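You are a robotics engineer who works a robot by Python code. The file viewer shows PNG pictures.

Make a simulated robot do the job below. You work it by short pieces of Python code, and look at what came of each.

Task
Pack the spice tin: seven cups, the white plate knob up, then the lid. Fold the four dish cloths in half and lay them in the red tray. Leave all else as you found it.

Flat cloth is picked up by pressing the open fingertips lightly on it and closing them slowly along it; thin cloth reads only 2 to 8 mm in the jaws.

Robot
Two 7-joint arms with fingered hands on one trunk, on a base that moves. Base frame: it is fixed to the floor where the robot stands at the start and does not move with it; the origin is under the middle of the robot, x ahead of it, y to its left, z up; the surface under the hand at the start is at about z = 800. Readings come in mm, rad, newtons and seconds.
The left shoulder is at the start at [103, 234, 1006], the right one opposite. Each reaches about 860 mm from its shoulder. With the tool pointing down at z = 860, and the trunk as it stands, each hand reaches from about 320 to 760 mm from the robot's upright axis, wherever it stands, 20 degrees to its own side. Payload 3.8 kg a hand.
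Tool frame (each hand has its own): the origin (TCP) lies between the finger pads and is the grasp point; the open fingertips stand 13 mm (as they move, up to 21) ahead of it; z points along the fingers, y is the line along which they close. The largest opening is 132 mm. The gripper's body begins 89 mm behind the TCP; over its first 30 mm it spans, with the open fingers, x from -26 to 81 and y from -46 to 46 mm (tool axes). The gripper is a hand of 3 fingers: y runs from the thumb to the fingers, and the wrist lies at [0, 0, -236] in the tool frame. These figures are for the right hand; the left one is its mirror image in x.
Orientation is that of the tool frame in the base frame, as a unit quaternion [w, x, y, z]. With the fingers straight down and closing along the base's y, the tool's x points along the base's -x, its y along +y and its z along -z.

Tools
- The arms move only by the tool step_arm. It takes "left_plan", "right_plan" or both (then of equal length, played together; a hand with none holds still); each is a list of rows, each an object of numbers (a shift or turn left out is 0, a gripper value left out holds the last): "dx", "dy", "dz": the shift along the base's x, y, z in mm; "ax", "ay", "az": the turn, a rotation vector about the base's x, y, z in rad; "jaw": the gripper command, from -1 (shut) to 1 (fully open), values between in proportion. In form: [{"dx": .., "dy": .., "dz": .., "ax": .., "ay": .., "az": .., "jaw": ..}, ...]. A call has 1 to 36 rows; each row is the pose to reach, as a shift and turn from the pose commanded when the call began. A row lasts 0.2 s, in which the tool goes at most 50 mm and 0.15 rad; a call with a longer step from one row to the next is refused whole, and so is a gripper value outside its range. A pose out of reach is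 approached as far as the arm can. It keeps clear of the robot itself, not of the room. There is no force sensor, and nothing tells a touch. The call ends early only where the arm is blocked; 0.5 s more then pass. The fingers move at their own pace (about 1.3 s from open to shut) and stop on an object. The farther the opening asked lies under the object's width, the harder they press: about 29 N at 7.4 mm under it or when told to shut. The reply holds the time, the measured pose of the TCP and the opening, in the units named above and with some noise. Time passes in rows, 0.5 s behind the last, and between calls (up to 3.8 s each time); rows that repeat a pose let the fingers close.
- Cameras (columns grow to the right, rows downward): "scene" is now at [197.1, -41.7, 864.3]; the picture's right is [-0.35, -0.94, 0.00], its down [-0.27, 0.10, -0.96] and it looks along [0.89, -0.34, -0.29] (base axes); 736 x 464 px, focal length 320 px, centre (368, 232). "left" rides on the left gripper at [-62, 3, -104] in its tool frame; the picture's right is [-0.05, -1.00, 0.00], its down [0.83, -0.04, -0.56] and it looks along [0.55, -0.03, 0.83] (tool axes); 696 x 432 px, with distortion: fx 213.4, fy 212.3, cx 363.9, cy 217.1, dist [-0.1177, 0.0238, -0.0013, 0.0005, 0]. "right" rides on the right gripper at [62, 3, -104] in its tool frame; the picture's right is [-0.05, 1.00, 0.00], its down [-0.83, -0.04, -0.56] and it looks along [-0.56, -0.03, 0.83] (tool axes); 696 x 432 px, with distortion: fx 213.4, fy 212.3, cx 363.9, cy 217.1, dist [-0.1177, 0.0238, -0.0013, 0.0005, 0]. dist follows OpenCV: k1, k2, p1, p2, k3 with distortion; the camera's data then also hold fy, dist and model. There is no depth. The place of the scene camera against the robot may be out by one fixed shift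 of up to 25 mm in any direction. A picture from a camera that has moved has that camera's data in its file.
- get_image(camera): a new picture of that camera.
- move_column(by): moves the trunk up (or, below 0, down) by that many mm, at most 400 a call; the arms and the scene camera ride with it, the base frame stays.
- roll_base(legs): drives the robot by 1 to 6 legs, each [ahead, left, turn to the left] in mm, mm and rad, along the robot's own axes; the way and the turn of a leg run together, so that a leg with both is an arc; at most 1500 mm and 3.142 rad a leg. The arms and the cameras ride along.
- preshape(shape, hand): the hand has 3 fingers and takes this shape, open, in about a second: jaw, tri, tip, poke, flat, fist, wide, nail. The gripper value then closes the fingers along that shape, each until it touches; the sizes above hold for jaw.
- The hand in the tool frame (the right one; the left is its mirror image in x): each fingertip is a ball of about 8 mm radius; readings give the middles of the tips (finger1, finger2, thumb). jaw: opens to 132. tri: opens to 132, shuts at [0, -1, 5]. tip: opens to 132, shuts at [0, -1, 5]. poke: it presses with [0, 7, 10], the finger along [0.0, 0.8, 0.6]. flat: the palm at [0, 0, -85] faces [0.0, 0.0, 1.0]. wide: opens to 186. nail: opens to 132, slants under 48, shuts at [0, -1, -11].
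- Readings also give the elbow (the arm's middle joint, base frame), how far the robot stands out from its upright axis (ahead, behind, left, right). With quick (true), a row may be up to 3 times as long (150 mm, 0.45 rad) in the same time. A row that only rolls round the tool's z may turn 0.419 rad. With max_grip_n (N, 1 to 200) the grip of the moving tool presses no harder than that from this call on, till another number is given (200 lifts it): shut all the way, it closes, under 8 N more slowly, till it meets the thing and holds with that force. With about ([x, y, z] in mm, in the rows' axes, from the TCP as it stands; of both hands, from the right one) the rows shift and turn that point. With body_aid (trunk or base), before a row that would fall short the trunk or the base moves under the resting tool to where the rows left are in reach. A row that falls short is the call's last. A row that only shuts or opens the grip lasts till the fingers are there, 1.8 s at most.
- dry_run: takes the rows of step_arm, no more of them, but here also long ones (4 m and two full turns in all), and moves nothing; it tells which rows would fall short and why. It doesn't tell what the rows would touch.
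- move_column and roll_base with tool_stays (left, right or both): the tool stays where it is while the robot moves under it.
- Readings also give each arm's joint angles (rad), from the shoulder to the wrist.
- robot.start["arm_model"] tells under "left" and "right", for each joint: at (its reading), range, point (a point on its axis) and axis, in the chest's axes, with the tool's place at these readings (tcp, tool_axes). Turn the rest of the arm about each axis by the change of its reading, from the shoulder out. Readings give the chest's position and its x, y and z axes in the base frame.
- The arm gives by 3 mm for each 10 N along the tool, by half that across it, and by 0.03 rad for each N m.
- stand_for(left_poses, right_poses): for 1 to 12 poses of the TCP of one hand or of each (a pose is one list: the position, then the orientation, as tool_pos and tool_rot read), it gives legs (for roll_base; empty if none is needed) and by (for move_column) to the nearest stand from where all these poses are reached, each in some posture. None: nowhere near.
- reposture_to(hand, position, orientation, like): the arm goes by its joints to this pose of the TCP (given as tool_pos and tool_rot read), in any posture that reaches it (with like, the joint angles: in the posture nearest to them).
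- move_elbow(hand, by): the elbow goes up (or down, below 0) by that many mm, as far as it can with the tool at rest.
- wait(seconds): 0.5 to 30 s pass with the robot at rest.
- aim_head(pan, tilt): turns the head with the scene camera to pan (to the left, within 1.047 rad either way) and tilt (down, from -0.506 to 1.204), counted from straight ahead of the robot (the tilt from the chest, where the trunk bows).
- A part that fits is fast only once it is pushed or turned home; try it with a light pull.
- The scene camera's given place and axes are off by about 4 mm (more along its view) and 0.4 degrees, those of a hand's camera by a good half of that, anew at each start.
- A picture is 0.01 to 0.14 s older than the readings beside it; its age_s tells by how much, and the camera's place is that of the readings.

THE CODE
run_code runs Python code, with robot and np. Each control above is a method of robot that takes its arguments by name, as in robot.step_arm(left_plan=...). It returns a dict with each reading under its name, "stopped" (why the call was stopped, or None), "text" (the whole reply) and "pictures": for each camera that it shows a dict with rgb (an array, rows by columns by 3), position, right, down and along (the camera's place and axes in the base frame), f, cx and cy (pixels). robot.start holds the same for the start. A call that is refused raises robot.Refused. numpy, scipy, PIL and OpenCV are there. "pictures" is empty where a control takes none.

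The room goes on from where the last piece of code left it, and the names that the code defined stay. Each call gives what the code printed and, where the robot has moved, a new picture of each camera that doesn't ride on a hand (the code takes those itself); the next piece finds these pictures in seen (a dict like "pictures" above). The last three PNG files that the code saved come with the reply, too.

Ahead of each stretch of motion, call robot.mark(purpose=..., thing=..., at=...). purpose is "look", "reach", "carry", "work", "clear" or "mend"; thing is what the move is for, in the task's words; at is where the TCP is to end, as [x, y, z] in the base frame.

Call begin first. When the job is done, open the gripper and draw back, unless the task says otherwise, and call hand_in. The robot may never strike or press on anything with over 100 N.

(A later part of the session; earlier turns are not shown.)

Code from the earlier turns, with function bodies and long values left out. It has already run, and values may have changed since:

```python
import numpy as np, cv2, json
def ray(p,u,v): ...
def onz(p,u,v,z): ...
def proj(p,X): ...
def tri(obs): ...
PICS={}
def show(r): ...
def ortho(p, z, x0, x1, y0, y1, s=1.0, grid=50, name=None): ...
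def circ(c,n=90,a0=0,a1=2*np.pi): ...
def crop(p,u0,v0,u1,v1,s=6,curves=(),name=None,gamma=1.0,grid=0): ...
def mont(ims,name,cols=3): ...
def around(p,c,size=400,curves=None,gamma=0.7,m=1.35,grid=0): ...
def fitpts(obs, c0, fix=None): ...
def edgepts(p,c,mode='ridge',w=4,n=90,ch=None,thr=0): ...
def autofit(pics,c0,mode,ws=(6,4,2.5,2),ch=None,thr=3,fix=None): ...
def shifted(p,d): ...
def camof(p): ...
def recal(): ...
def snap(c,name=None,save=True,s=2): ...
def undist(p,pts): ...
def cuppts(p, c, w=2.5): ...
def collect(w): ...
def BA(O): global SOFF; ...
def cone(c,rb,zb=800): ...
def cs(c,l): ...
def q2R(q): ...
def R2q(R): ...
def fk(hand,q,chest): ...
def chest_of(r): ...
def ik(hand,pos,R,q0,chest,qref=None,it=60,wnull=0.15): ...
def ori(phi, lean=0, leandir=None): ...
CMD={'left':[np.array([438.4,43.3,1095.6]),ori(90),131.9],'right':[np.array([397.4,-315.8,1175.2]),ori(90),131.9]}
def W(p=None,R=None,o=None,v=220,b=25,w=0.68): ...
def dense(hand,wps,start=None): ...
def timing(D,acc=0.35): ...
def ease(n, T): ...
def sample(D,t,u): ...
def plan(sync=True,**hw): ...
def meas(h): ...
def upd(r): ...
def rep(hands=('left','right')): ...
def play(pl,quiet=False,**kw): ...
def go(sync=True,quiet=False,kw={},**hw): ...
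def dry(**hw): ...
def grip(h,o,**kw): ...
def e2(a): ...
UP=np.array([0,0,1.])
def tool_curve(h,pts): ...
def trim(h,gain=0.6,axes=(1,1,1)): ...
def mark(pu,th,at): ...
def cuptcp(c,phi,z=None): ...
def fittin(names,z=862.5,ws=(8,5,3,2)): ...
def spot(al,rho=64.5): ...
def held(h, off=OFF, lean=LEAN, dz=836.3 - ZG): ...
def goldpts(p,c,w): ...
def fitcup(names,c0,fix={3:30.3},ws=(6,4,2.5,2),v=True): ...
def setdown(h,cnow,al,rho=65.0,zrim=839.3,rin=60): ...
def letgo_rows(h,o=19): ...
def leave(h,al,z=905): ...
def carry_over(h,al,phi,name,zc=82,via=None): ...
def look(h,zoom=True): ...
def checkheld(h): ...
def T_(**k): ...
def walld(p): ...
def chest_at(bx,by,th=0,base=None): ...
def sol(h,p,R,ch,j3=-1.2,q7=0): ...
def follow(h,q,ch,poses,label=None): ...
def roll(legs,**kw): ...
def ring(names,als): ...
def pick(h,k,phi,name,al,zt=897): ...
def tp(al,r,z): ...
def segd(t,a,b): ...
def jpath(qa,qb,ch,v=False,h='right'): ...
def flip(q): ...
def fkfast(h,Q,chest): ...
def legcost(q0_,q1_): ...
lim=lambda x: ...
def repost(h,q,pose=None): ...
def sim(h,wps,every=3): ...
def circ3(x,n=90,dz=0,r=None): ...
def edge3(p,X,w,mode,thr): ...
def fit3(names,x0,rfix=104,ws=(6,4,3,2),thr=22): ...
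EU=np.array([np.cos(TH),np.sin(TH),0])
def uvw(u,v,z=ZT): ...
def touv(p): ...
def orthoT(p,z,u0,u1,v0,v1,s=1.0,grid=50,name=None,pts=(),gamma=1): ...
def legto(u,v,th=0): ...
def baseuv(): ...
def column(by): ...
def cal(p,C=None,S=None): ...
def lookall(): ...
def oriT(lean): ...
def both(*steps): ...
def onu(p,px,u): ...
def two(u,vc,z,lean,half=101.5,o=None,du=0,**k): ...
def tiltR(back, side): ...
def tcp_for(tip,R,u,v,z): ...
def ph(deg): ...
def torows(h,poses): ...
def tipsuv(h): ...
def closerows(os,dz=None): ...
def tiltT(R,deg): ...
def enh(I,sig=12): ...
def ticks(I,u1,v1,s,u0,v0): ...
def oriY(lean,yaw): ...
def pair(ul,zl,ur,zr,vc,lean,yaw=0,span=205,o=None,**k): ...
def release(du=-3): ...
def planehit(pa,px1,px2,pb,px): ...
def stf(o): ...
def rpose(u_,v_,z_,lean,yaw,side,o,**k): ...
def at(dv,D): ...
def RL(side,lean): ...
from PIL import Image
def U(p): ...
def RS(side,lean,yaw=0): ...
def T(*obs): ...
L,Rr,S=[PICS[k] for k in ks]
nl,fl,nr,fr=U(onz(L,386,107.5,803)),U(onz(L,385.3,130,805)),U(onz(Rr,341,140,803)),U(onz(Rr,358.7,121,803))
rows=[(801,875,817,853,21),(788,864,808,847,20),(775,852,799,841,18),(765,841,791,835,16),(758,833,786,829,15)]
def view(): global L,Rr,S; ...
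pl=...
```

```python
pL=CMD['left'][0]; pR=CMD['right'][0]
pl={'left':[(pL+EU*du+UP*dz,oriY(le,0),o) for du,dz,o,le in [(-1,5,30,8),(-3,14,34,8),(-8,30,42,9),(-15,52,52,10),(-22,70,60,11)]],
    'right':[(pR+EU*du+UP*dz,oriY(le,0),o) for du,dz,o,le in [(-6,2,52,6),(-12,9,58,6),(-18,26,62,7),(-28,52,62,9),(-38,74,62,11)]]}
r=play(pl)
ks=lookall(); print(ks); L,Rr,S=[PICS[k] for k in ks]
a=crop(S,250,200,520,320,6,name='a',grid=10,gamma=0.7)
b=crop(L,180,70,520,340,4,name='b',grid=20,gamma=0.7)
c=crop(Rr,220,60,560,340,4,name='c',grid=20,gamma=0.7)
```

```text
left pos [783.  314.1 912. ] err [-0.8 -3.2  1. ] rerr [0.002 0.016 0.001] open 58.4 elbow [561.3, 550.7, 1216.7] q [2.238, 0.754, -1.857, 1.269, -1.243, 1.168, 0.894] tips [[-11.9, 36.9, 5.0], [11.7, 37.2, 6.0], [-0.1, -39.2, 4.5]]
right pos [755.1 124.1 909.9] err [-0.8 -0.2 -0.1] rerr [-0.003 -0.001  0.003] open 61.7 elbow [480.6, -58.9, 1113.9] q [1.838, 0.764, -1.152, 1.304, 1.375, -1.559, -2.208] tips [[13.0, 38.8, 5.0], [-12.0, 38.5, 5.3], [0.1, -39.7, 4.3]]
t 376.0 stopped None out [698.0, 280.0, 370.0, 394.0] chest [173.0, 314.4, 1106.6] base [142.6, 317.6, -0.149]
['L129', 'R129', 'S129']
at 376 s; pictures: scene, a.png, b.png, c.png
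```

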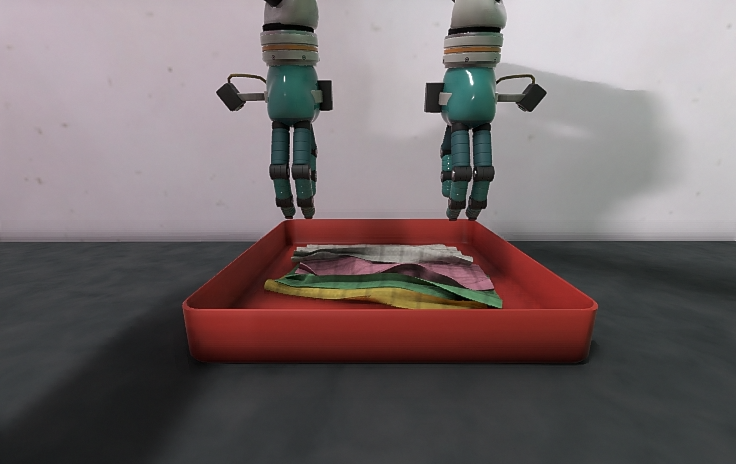

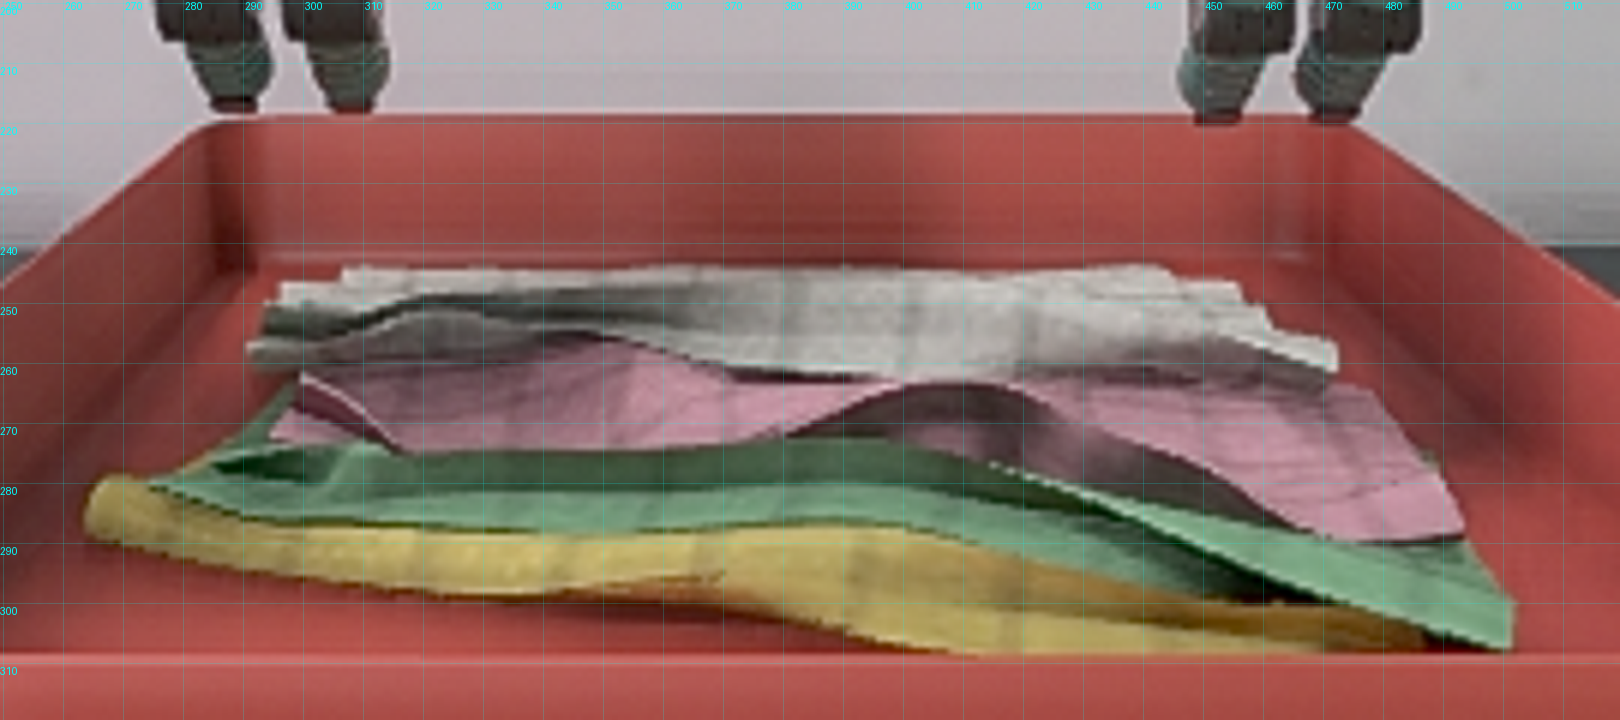

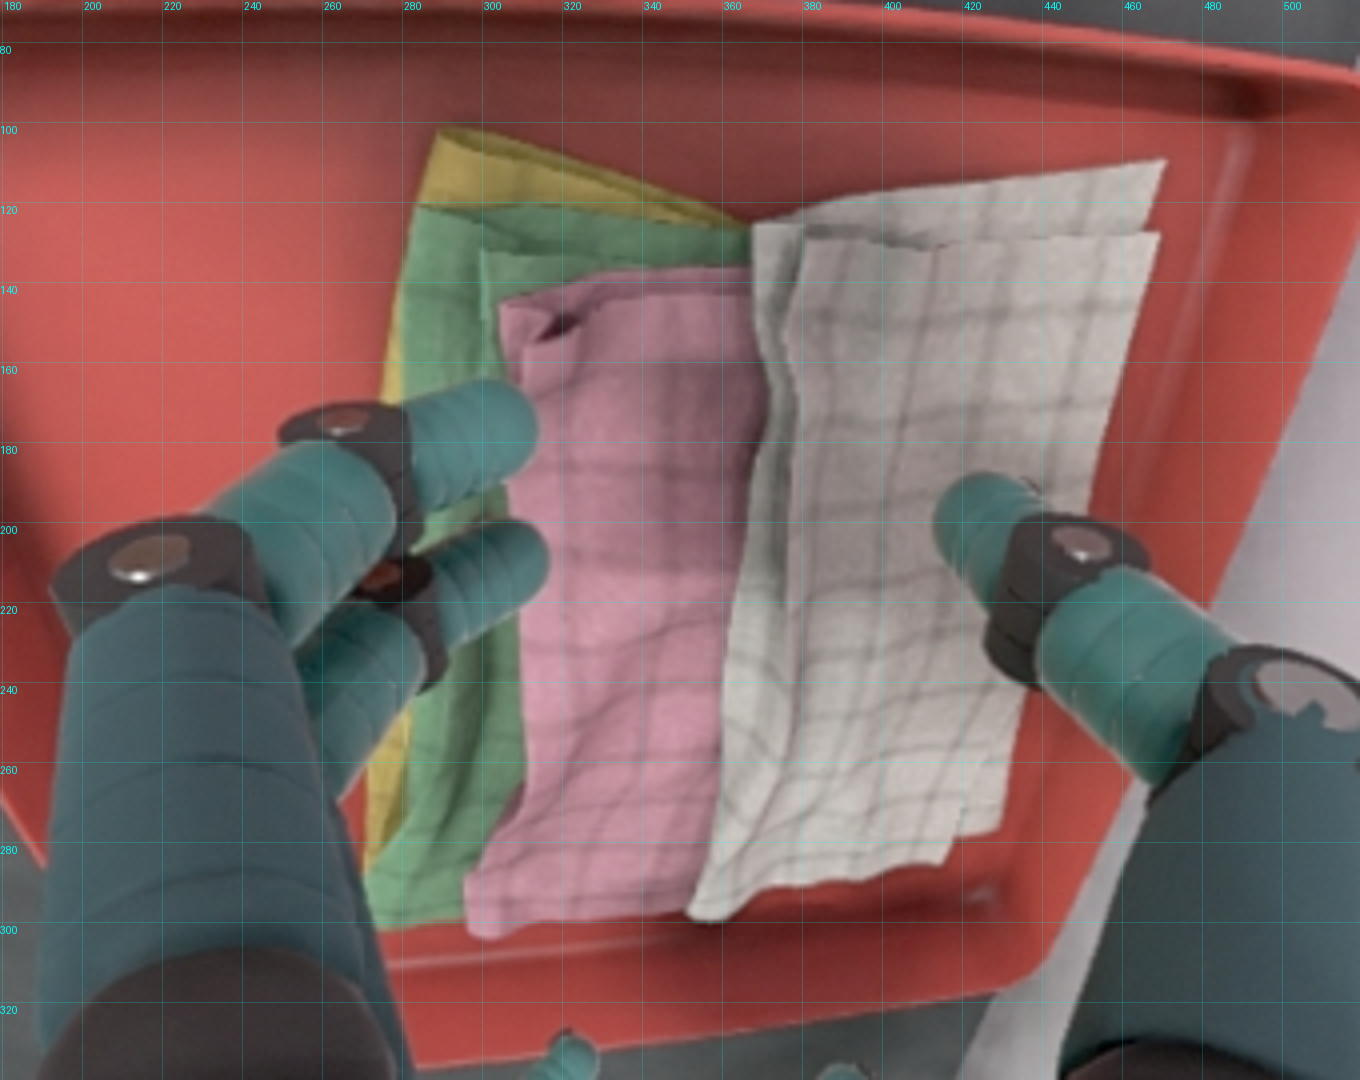

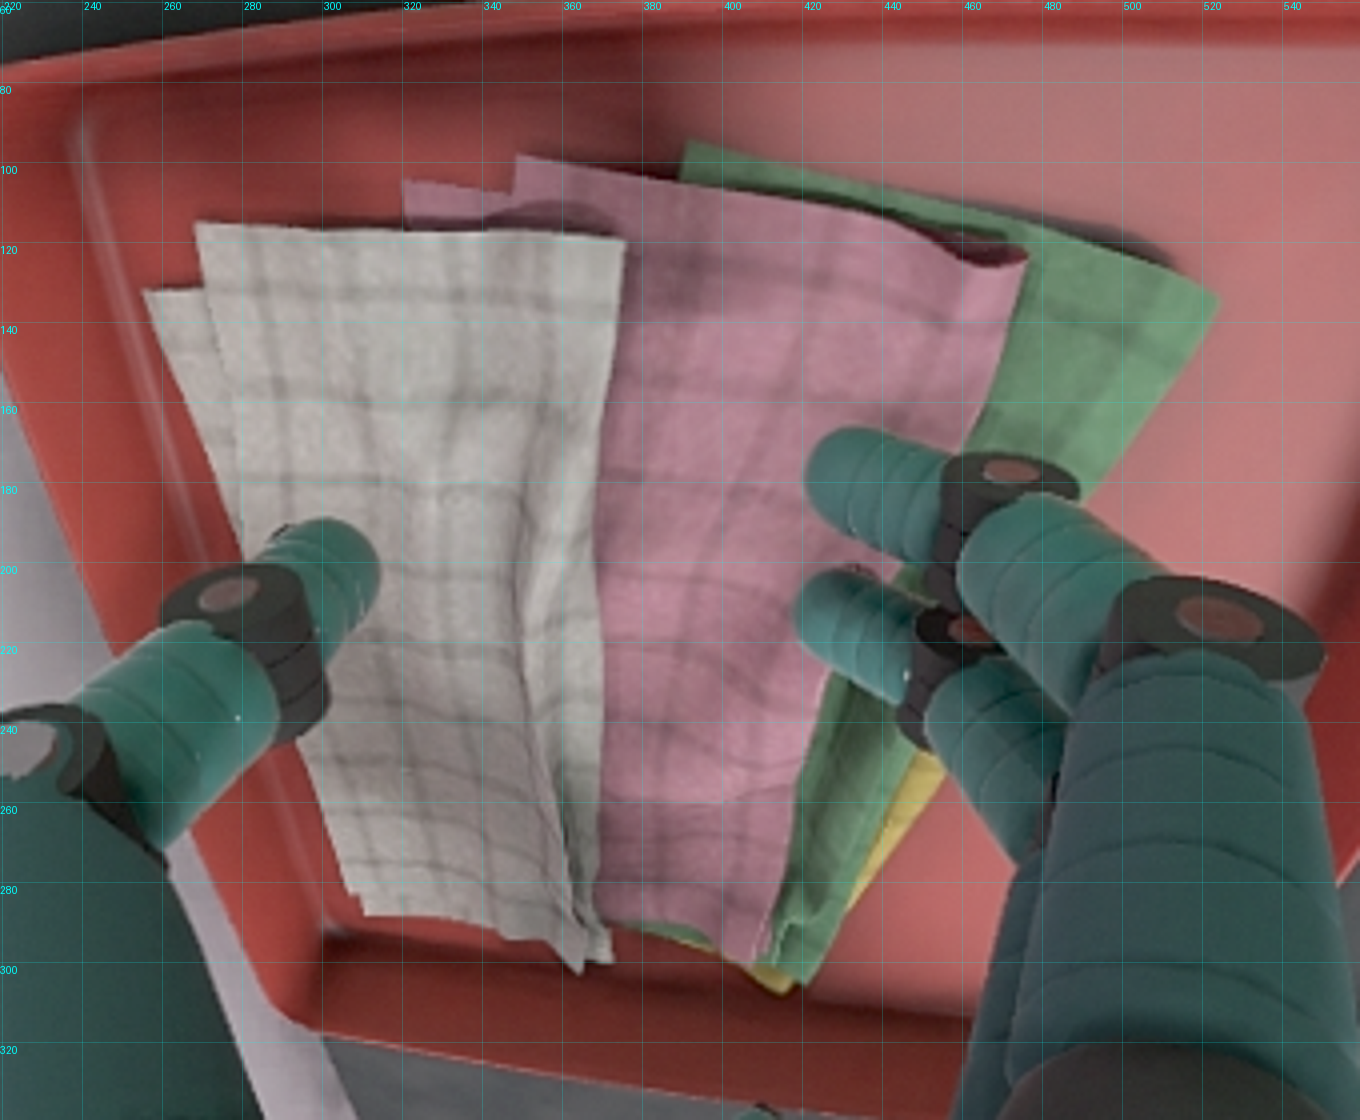

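```python
nl,fl,nr,fr=U(onz(L,471,109,803)),U(onz(L,469,127.5,805)),U(onz(Rr,255,132,803)),U(onz(Rr,268,115,803))
print(nl,fl,nr,fr,np.linalg.norm(nl-fl),np.linalg.norm(nr-fr))
print('fold ends',T((L,367.5,125),(Rr,373,300)),T((L,352,298),(Rr,376,119.5)))
mark('clear','white dish cloth',uvw(600,336,985))
Lw=[W(uvw(600,490,985),oriY(12,0),110,v=200)]; Rw=[W(uvw(600,180,985),oriY(12,0),110,v=200)]
dry(left=Lw,right=Rw)
```

```text
[853. 479. 803.] [855. 460. 805.] [869. 216. 803.] [847. 200. 803.] 19.209372712298546 27.202941017470888
fold ends (array([742., 460., 819.]), array([0.7, 0.7])) (array([734., 207., 816.]), array([0., 0.]))
5 rows: every row is in reach
at 376 s; pictures: scene
```

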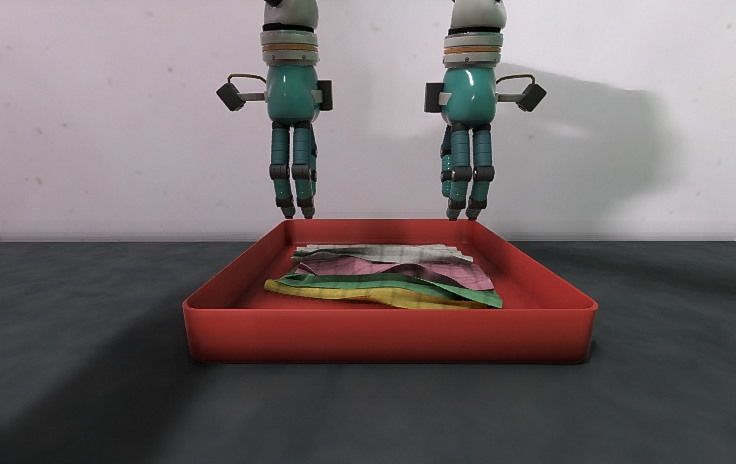

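```python
r=go(left=Lw,right=Rw)
ks=lookall(); print(ks); L,Rr,S=[PICS[k] for k in ks]
mont([Image.fromarray(PICS[k]['rgb']) for k in ks],'m2',2)
tin=np.array([[393,-114,860.]])
for k in (L,Rr,PICS['L118']): print(proj(k,tin))
a=crop(PICS['L118'],580,35,690,125,8,name='a',grid=0)
```

```text
left pos [665.4 391.2 982.1] err [-2.5 -1.2 -2.9] rerr [-0.003  0.016  0.001] open 108.7 elbow [500.6, 664.2, 1284.2] q [2.487, 1.155, -1.899, 1.918, -1.281, 1.199, 1.148] tips [[-12.7, 64.1, 5.1], [12.0, 63.4, 5.2], [-0.2, -64.0, 4.1]]
right pos [621.5  84.8 983.8] err [ 1.  -1.3 -1.2] rerr [-0.001  0.002  0.004] open 108.9 elbow [415.7, -150.4, 1151.8] q [1.826, 1.138, -1.014, 1.936, 1.552, -1.7, -1.929] tips [[12.9, 62.1, 6.2], [-12.3, 62.0, 5.7], [0.0, -63.6, 3.9]]
t 377.6 stopped None out [581.0, 280.0, 468.0, 493.0] chest [173.4, 314.3, 1106.6] base [142.7, 317.6, -0.149]
['L130', 'R130', 'S130']
[[268.2832 371.068 ]]
[[ 28035.1137 -33834.0314]]
[[630.2584  77.6302]]
at 378 s; pictures: scene, m2.png, a.png
```

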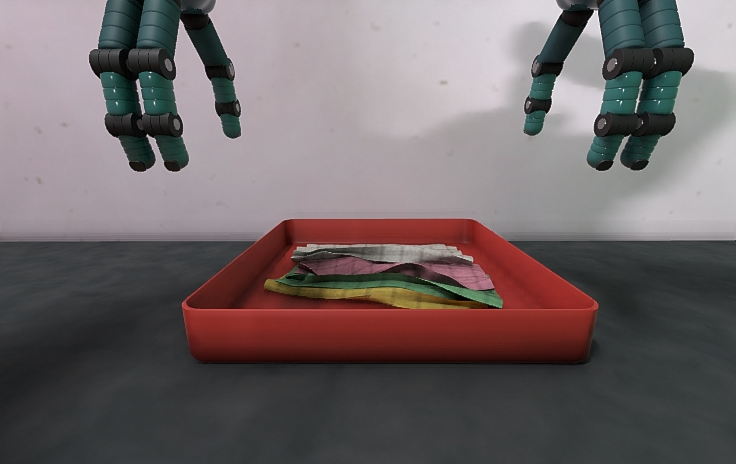

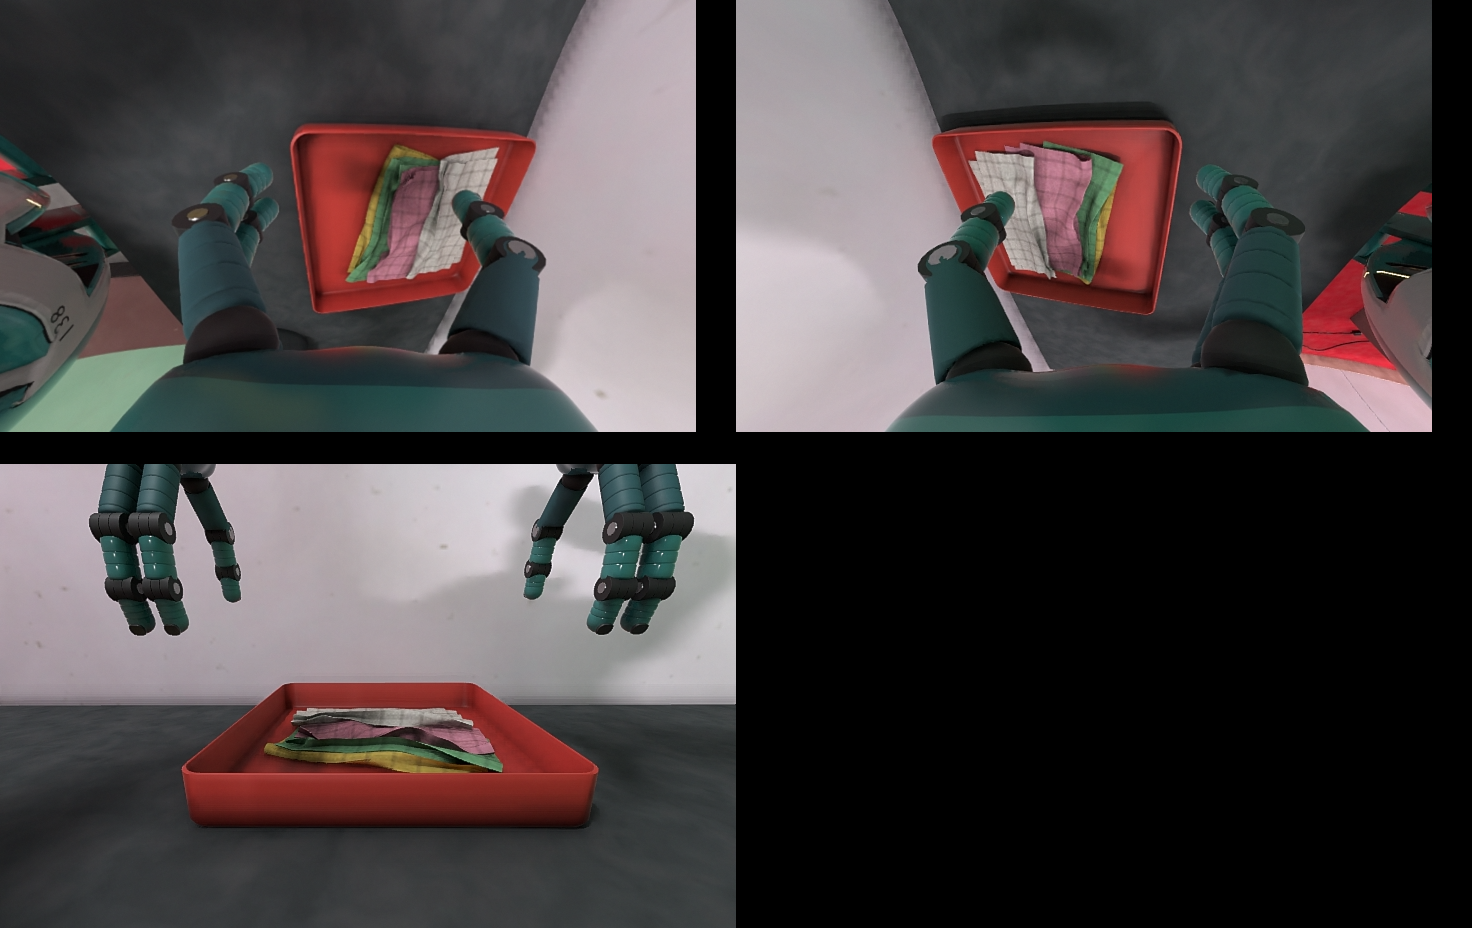

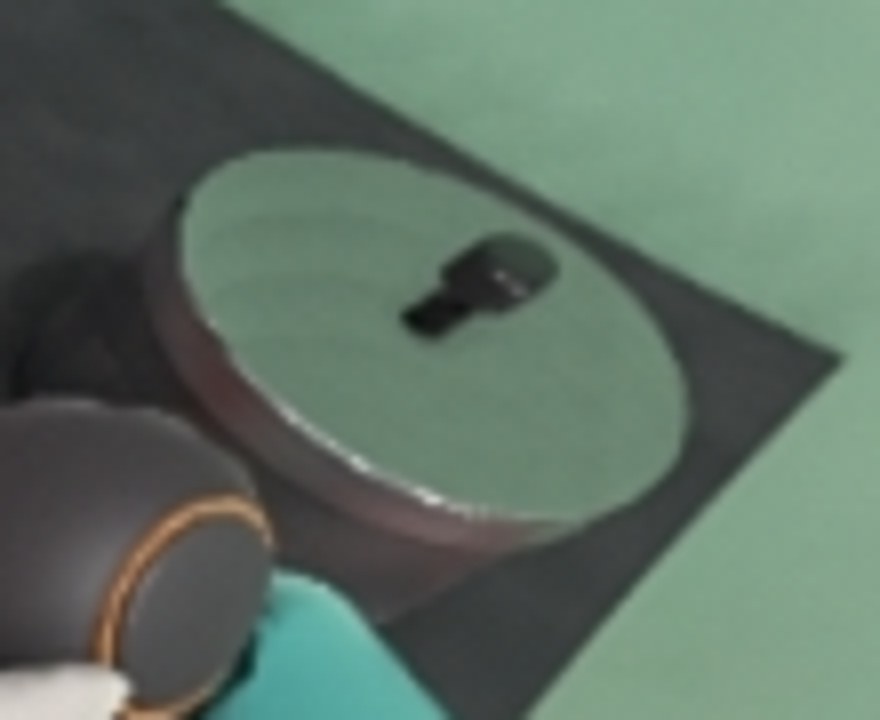

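Request:
hand_in()

```text
Handed in.
```

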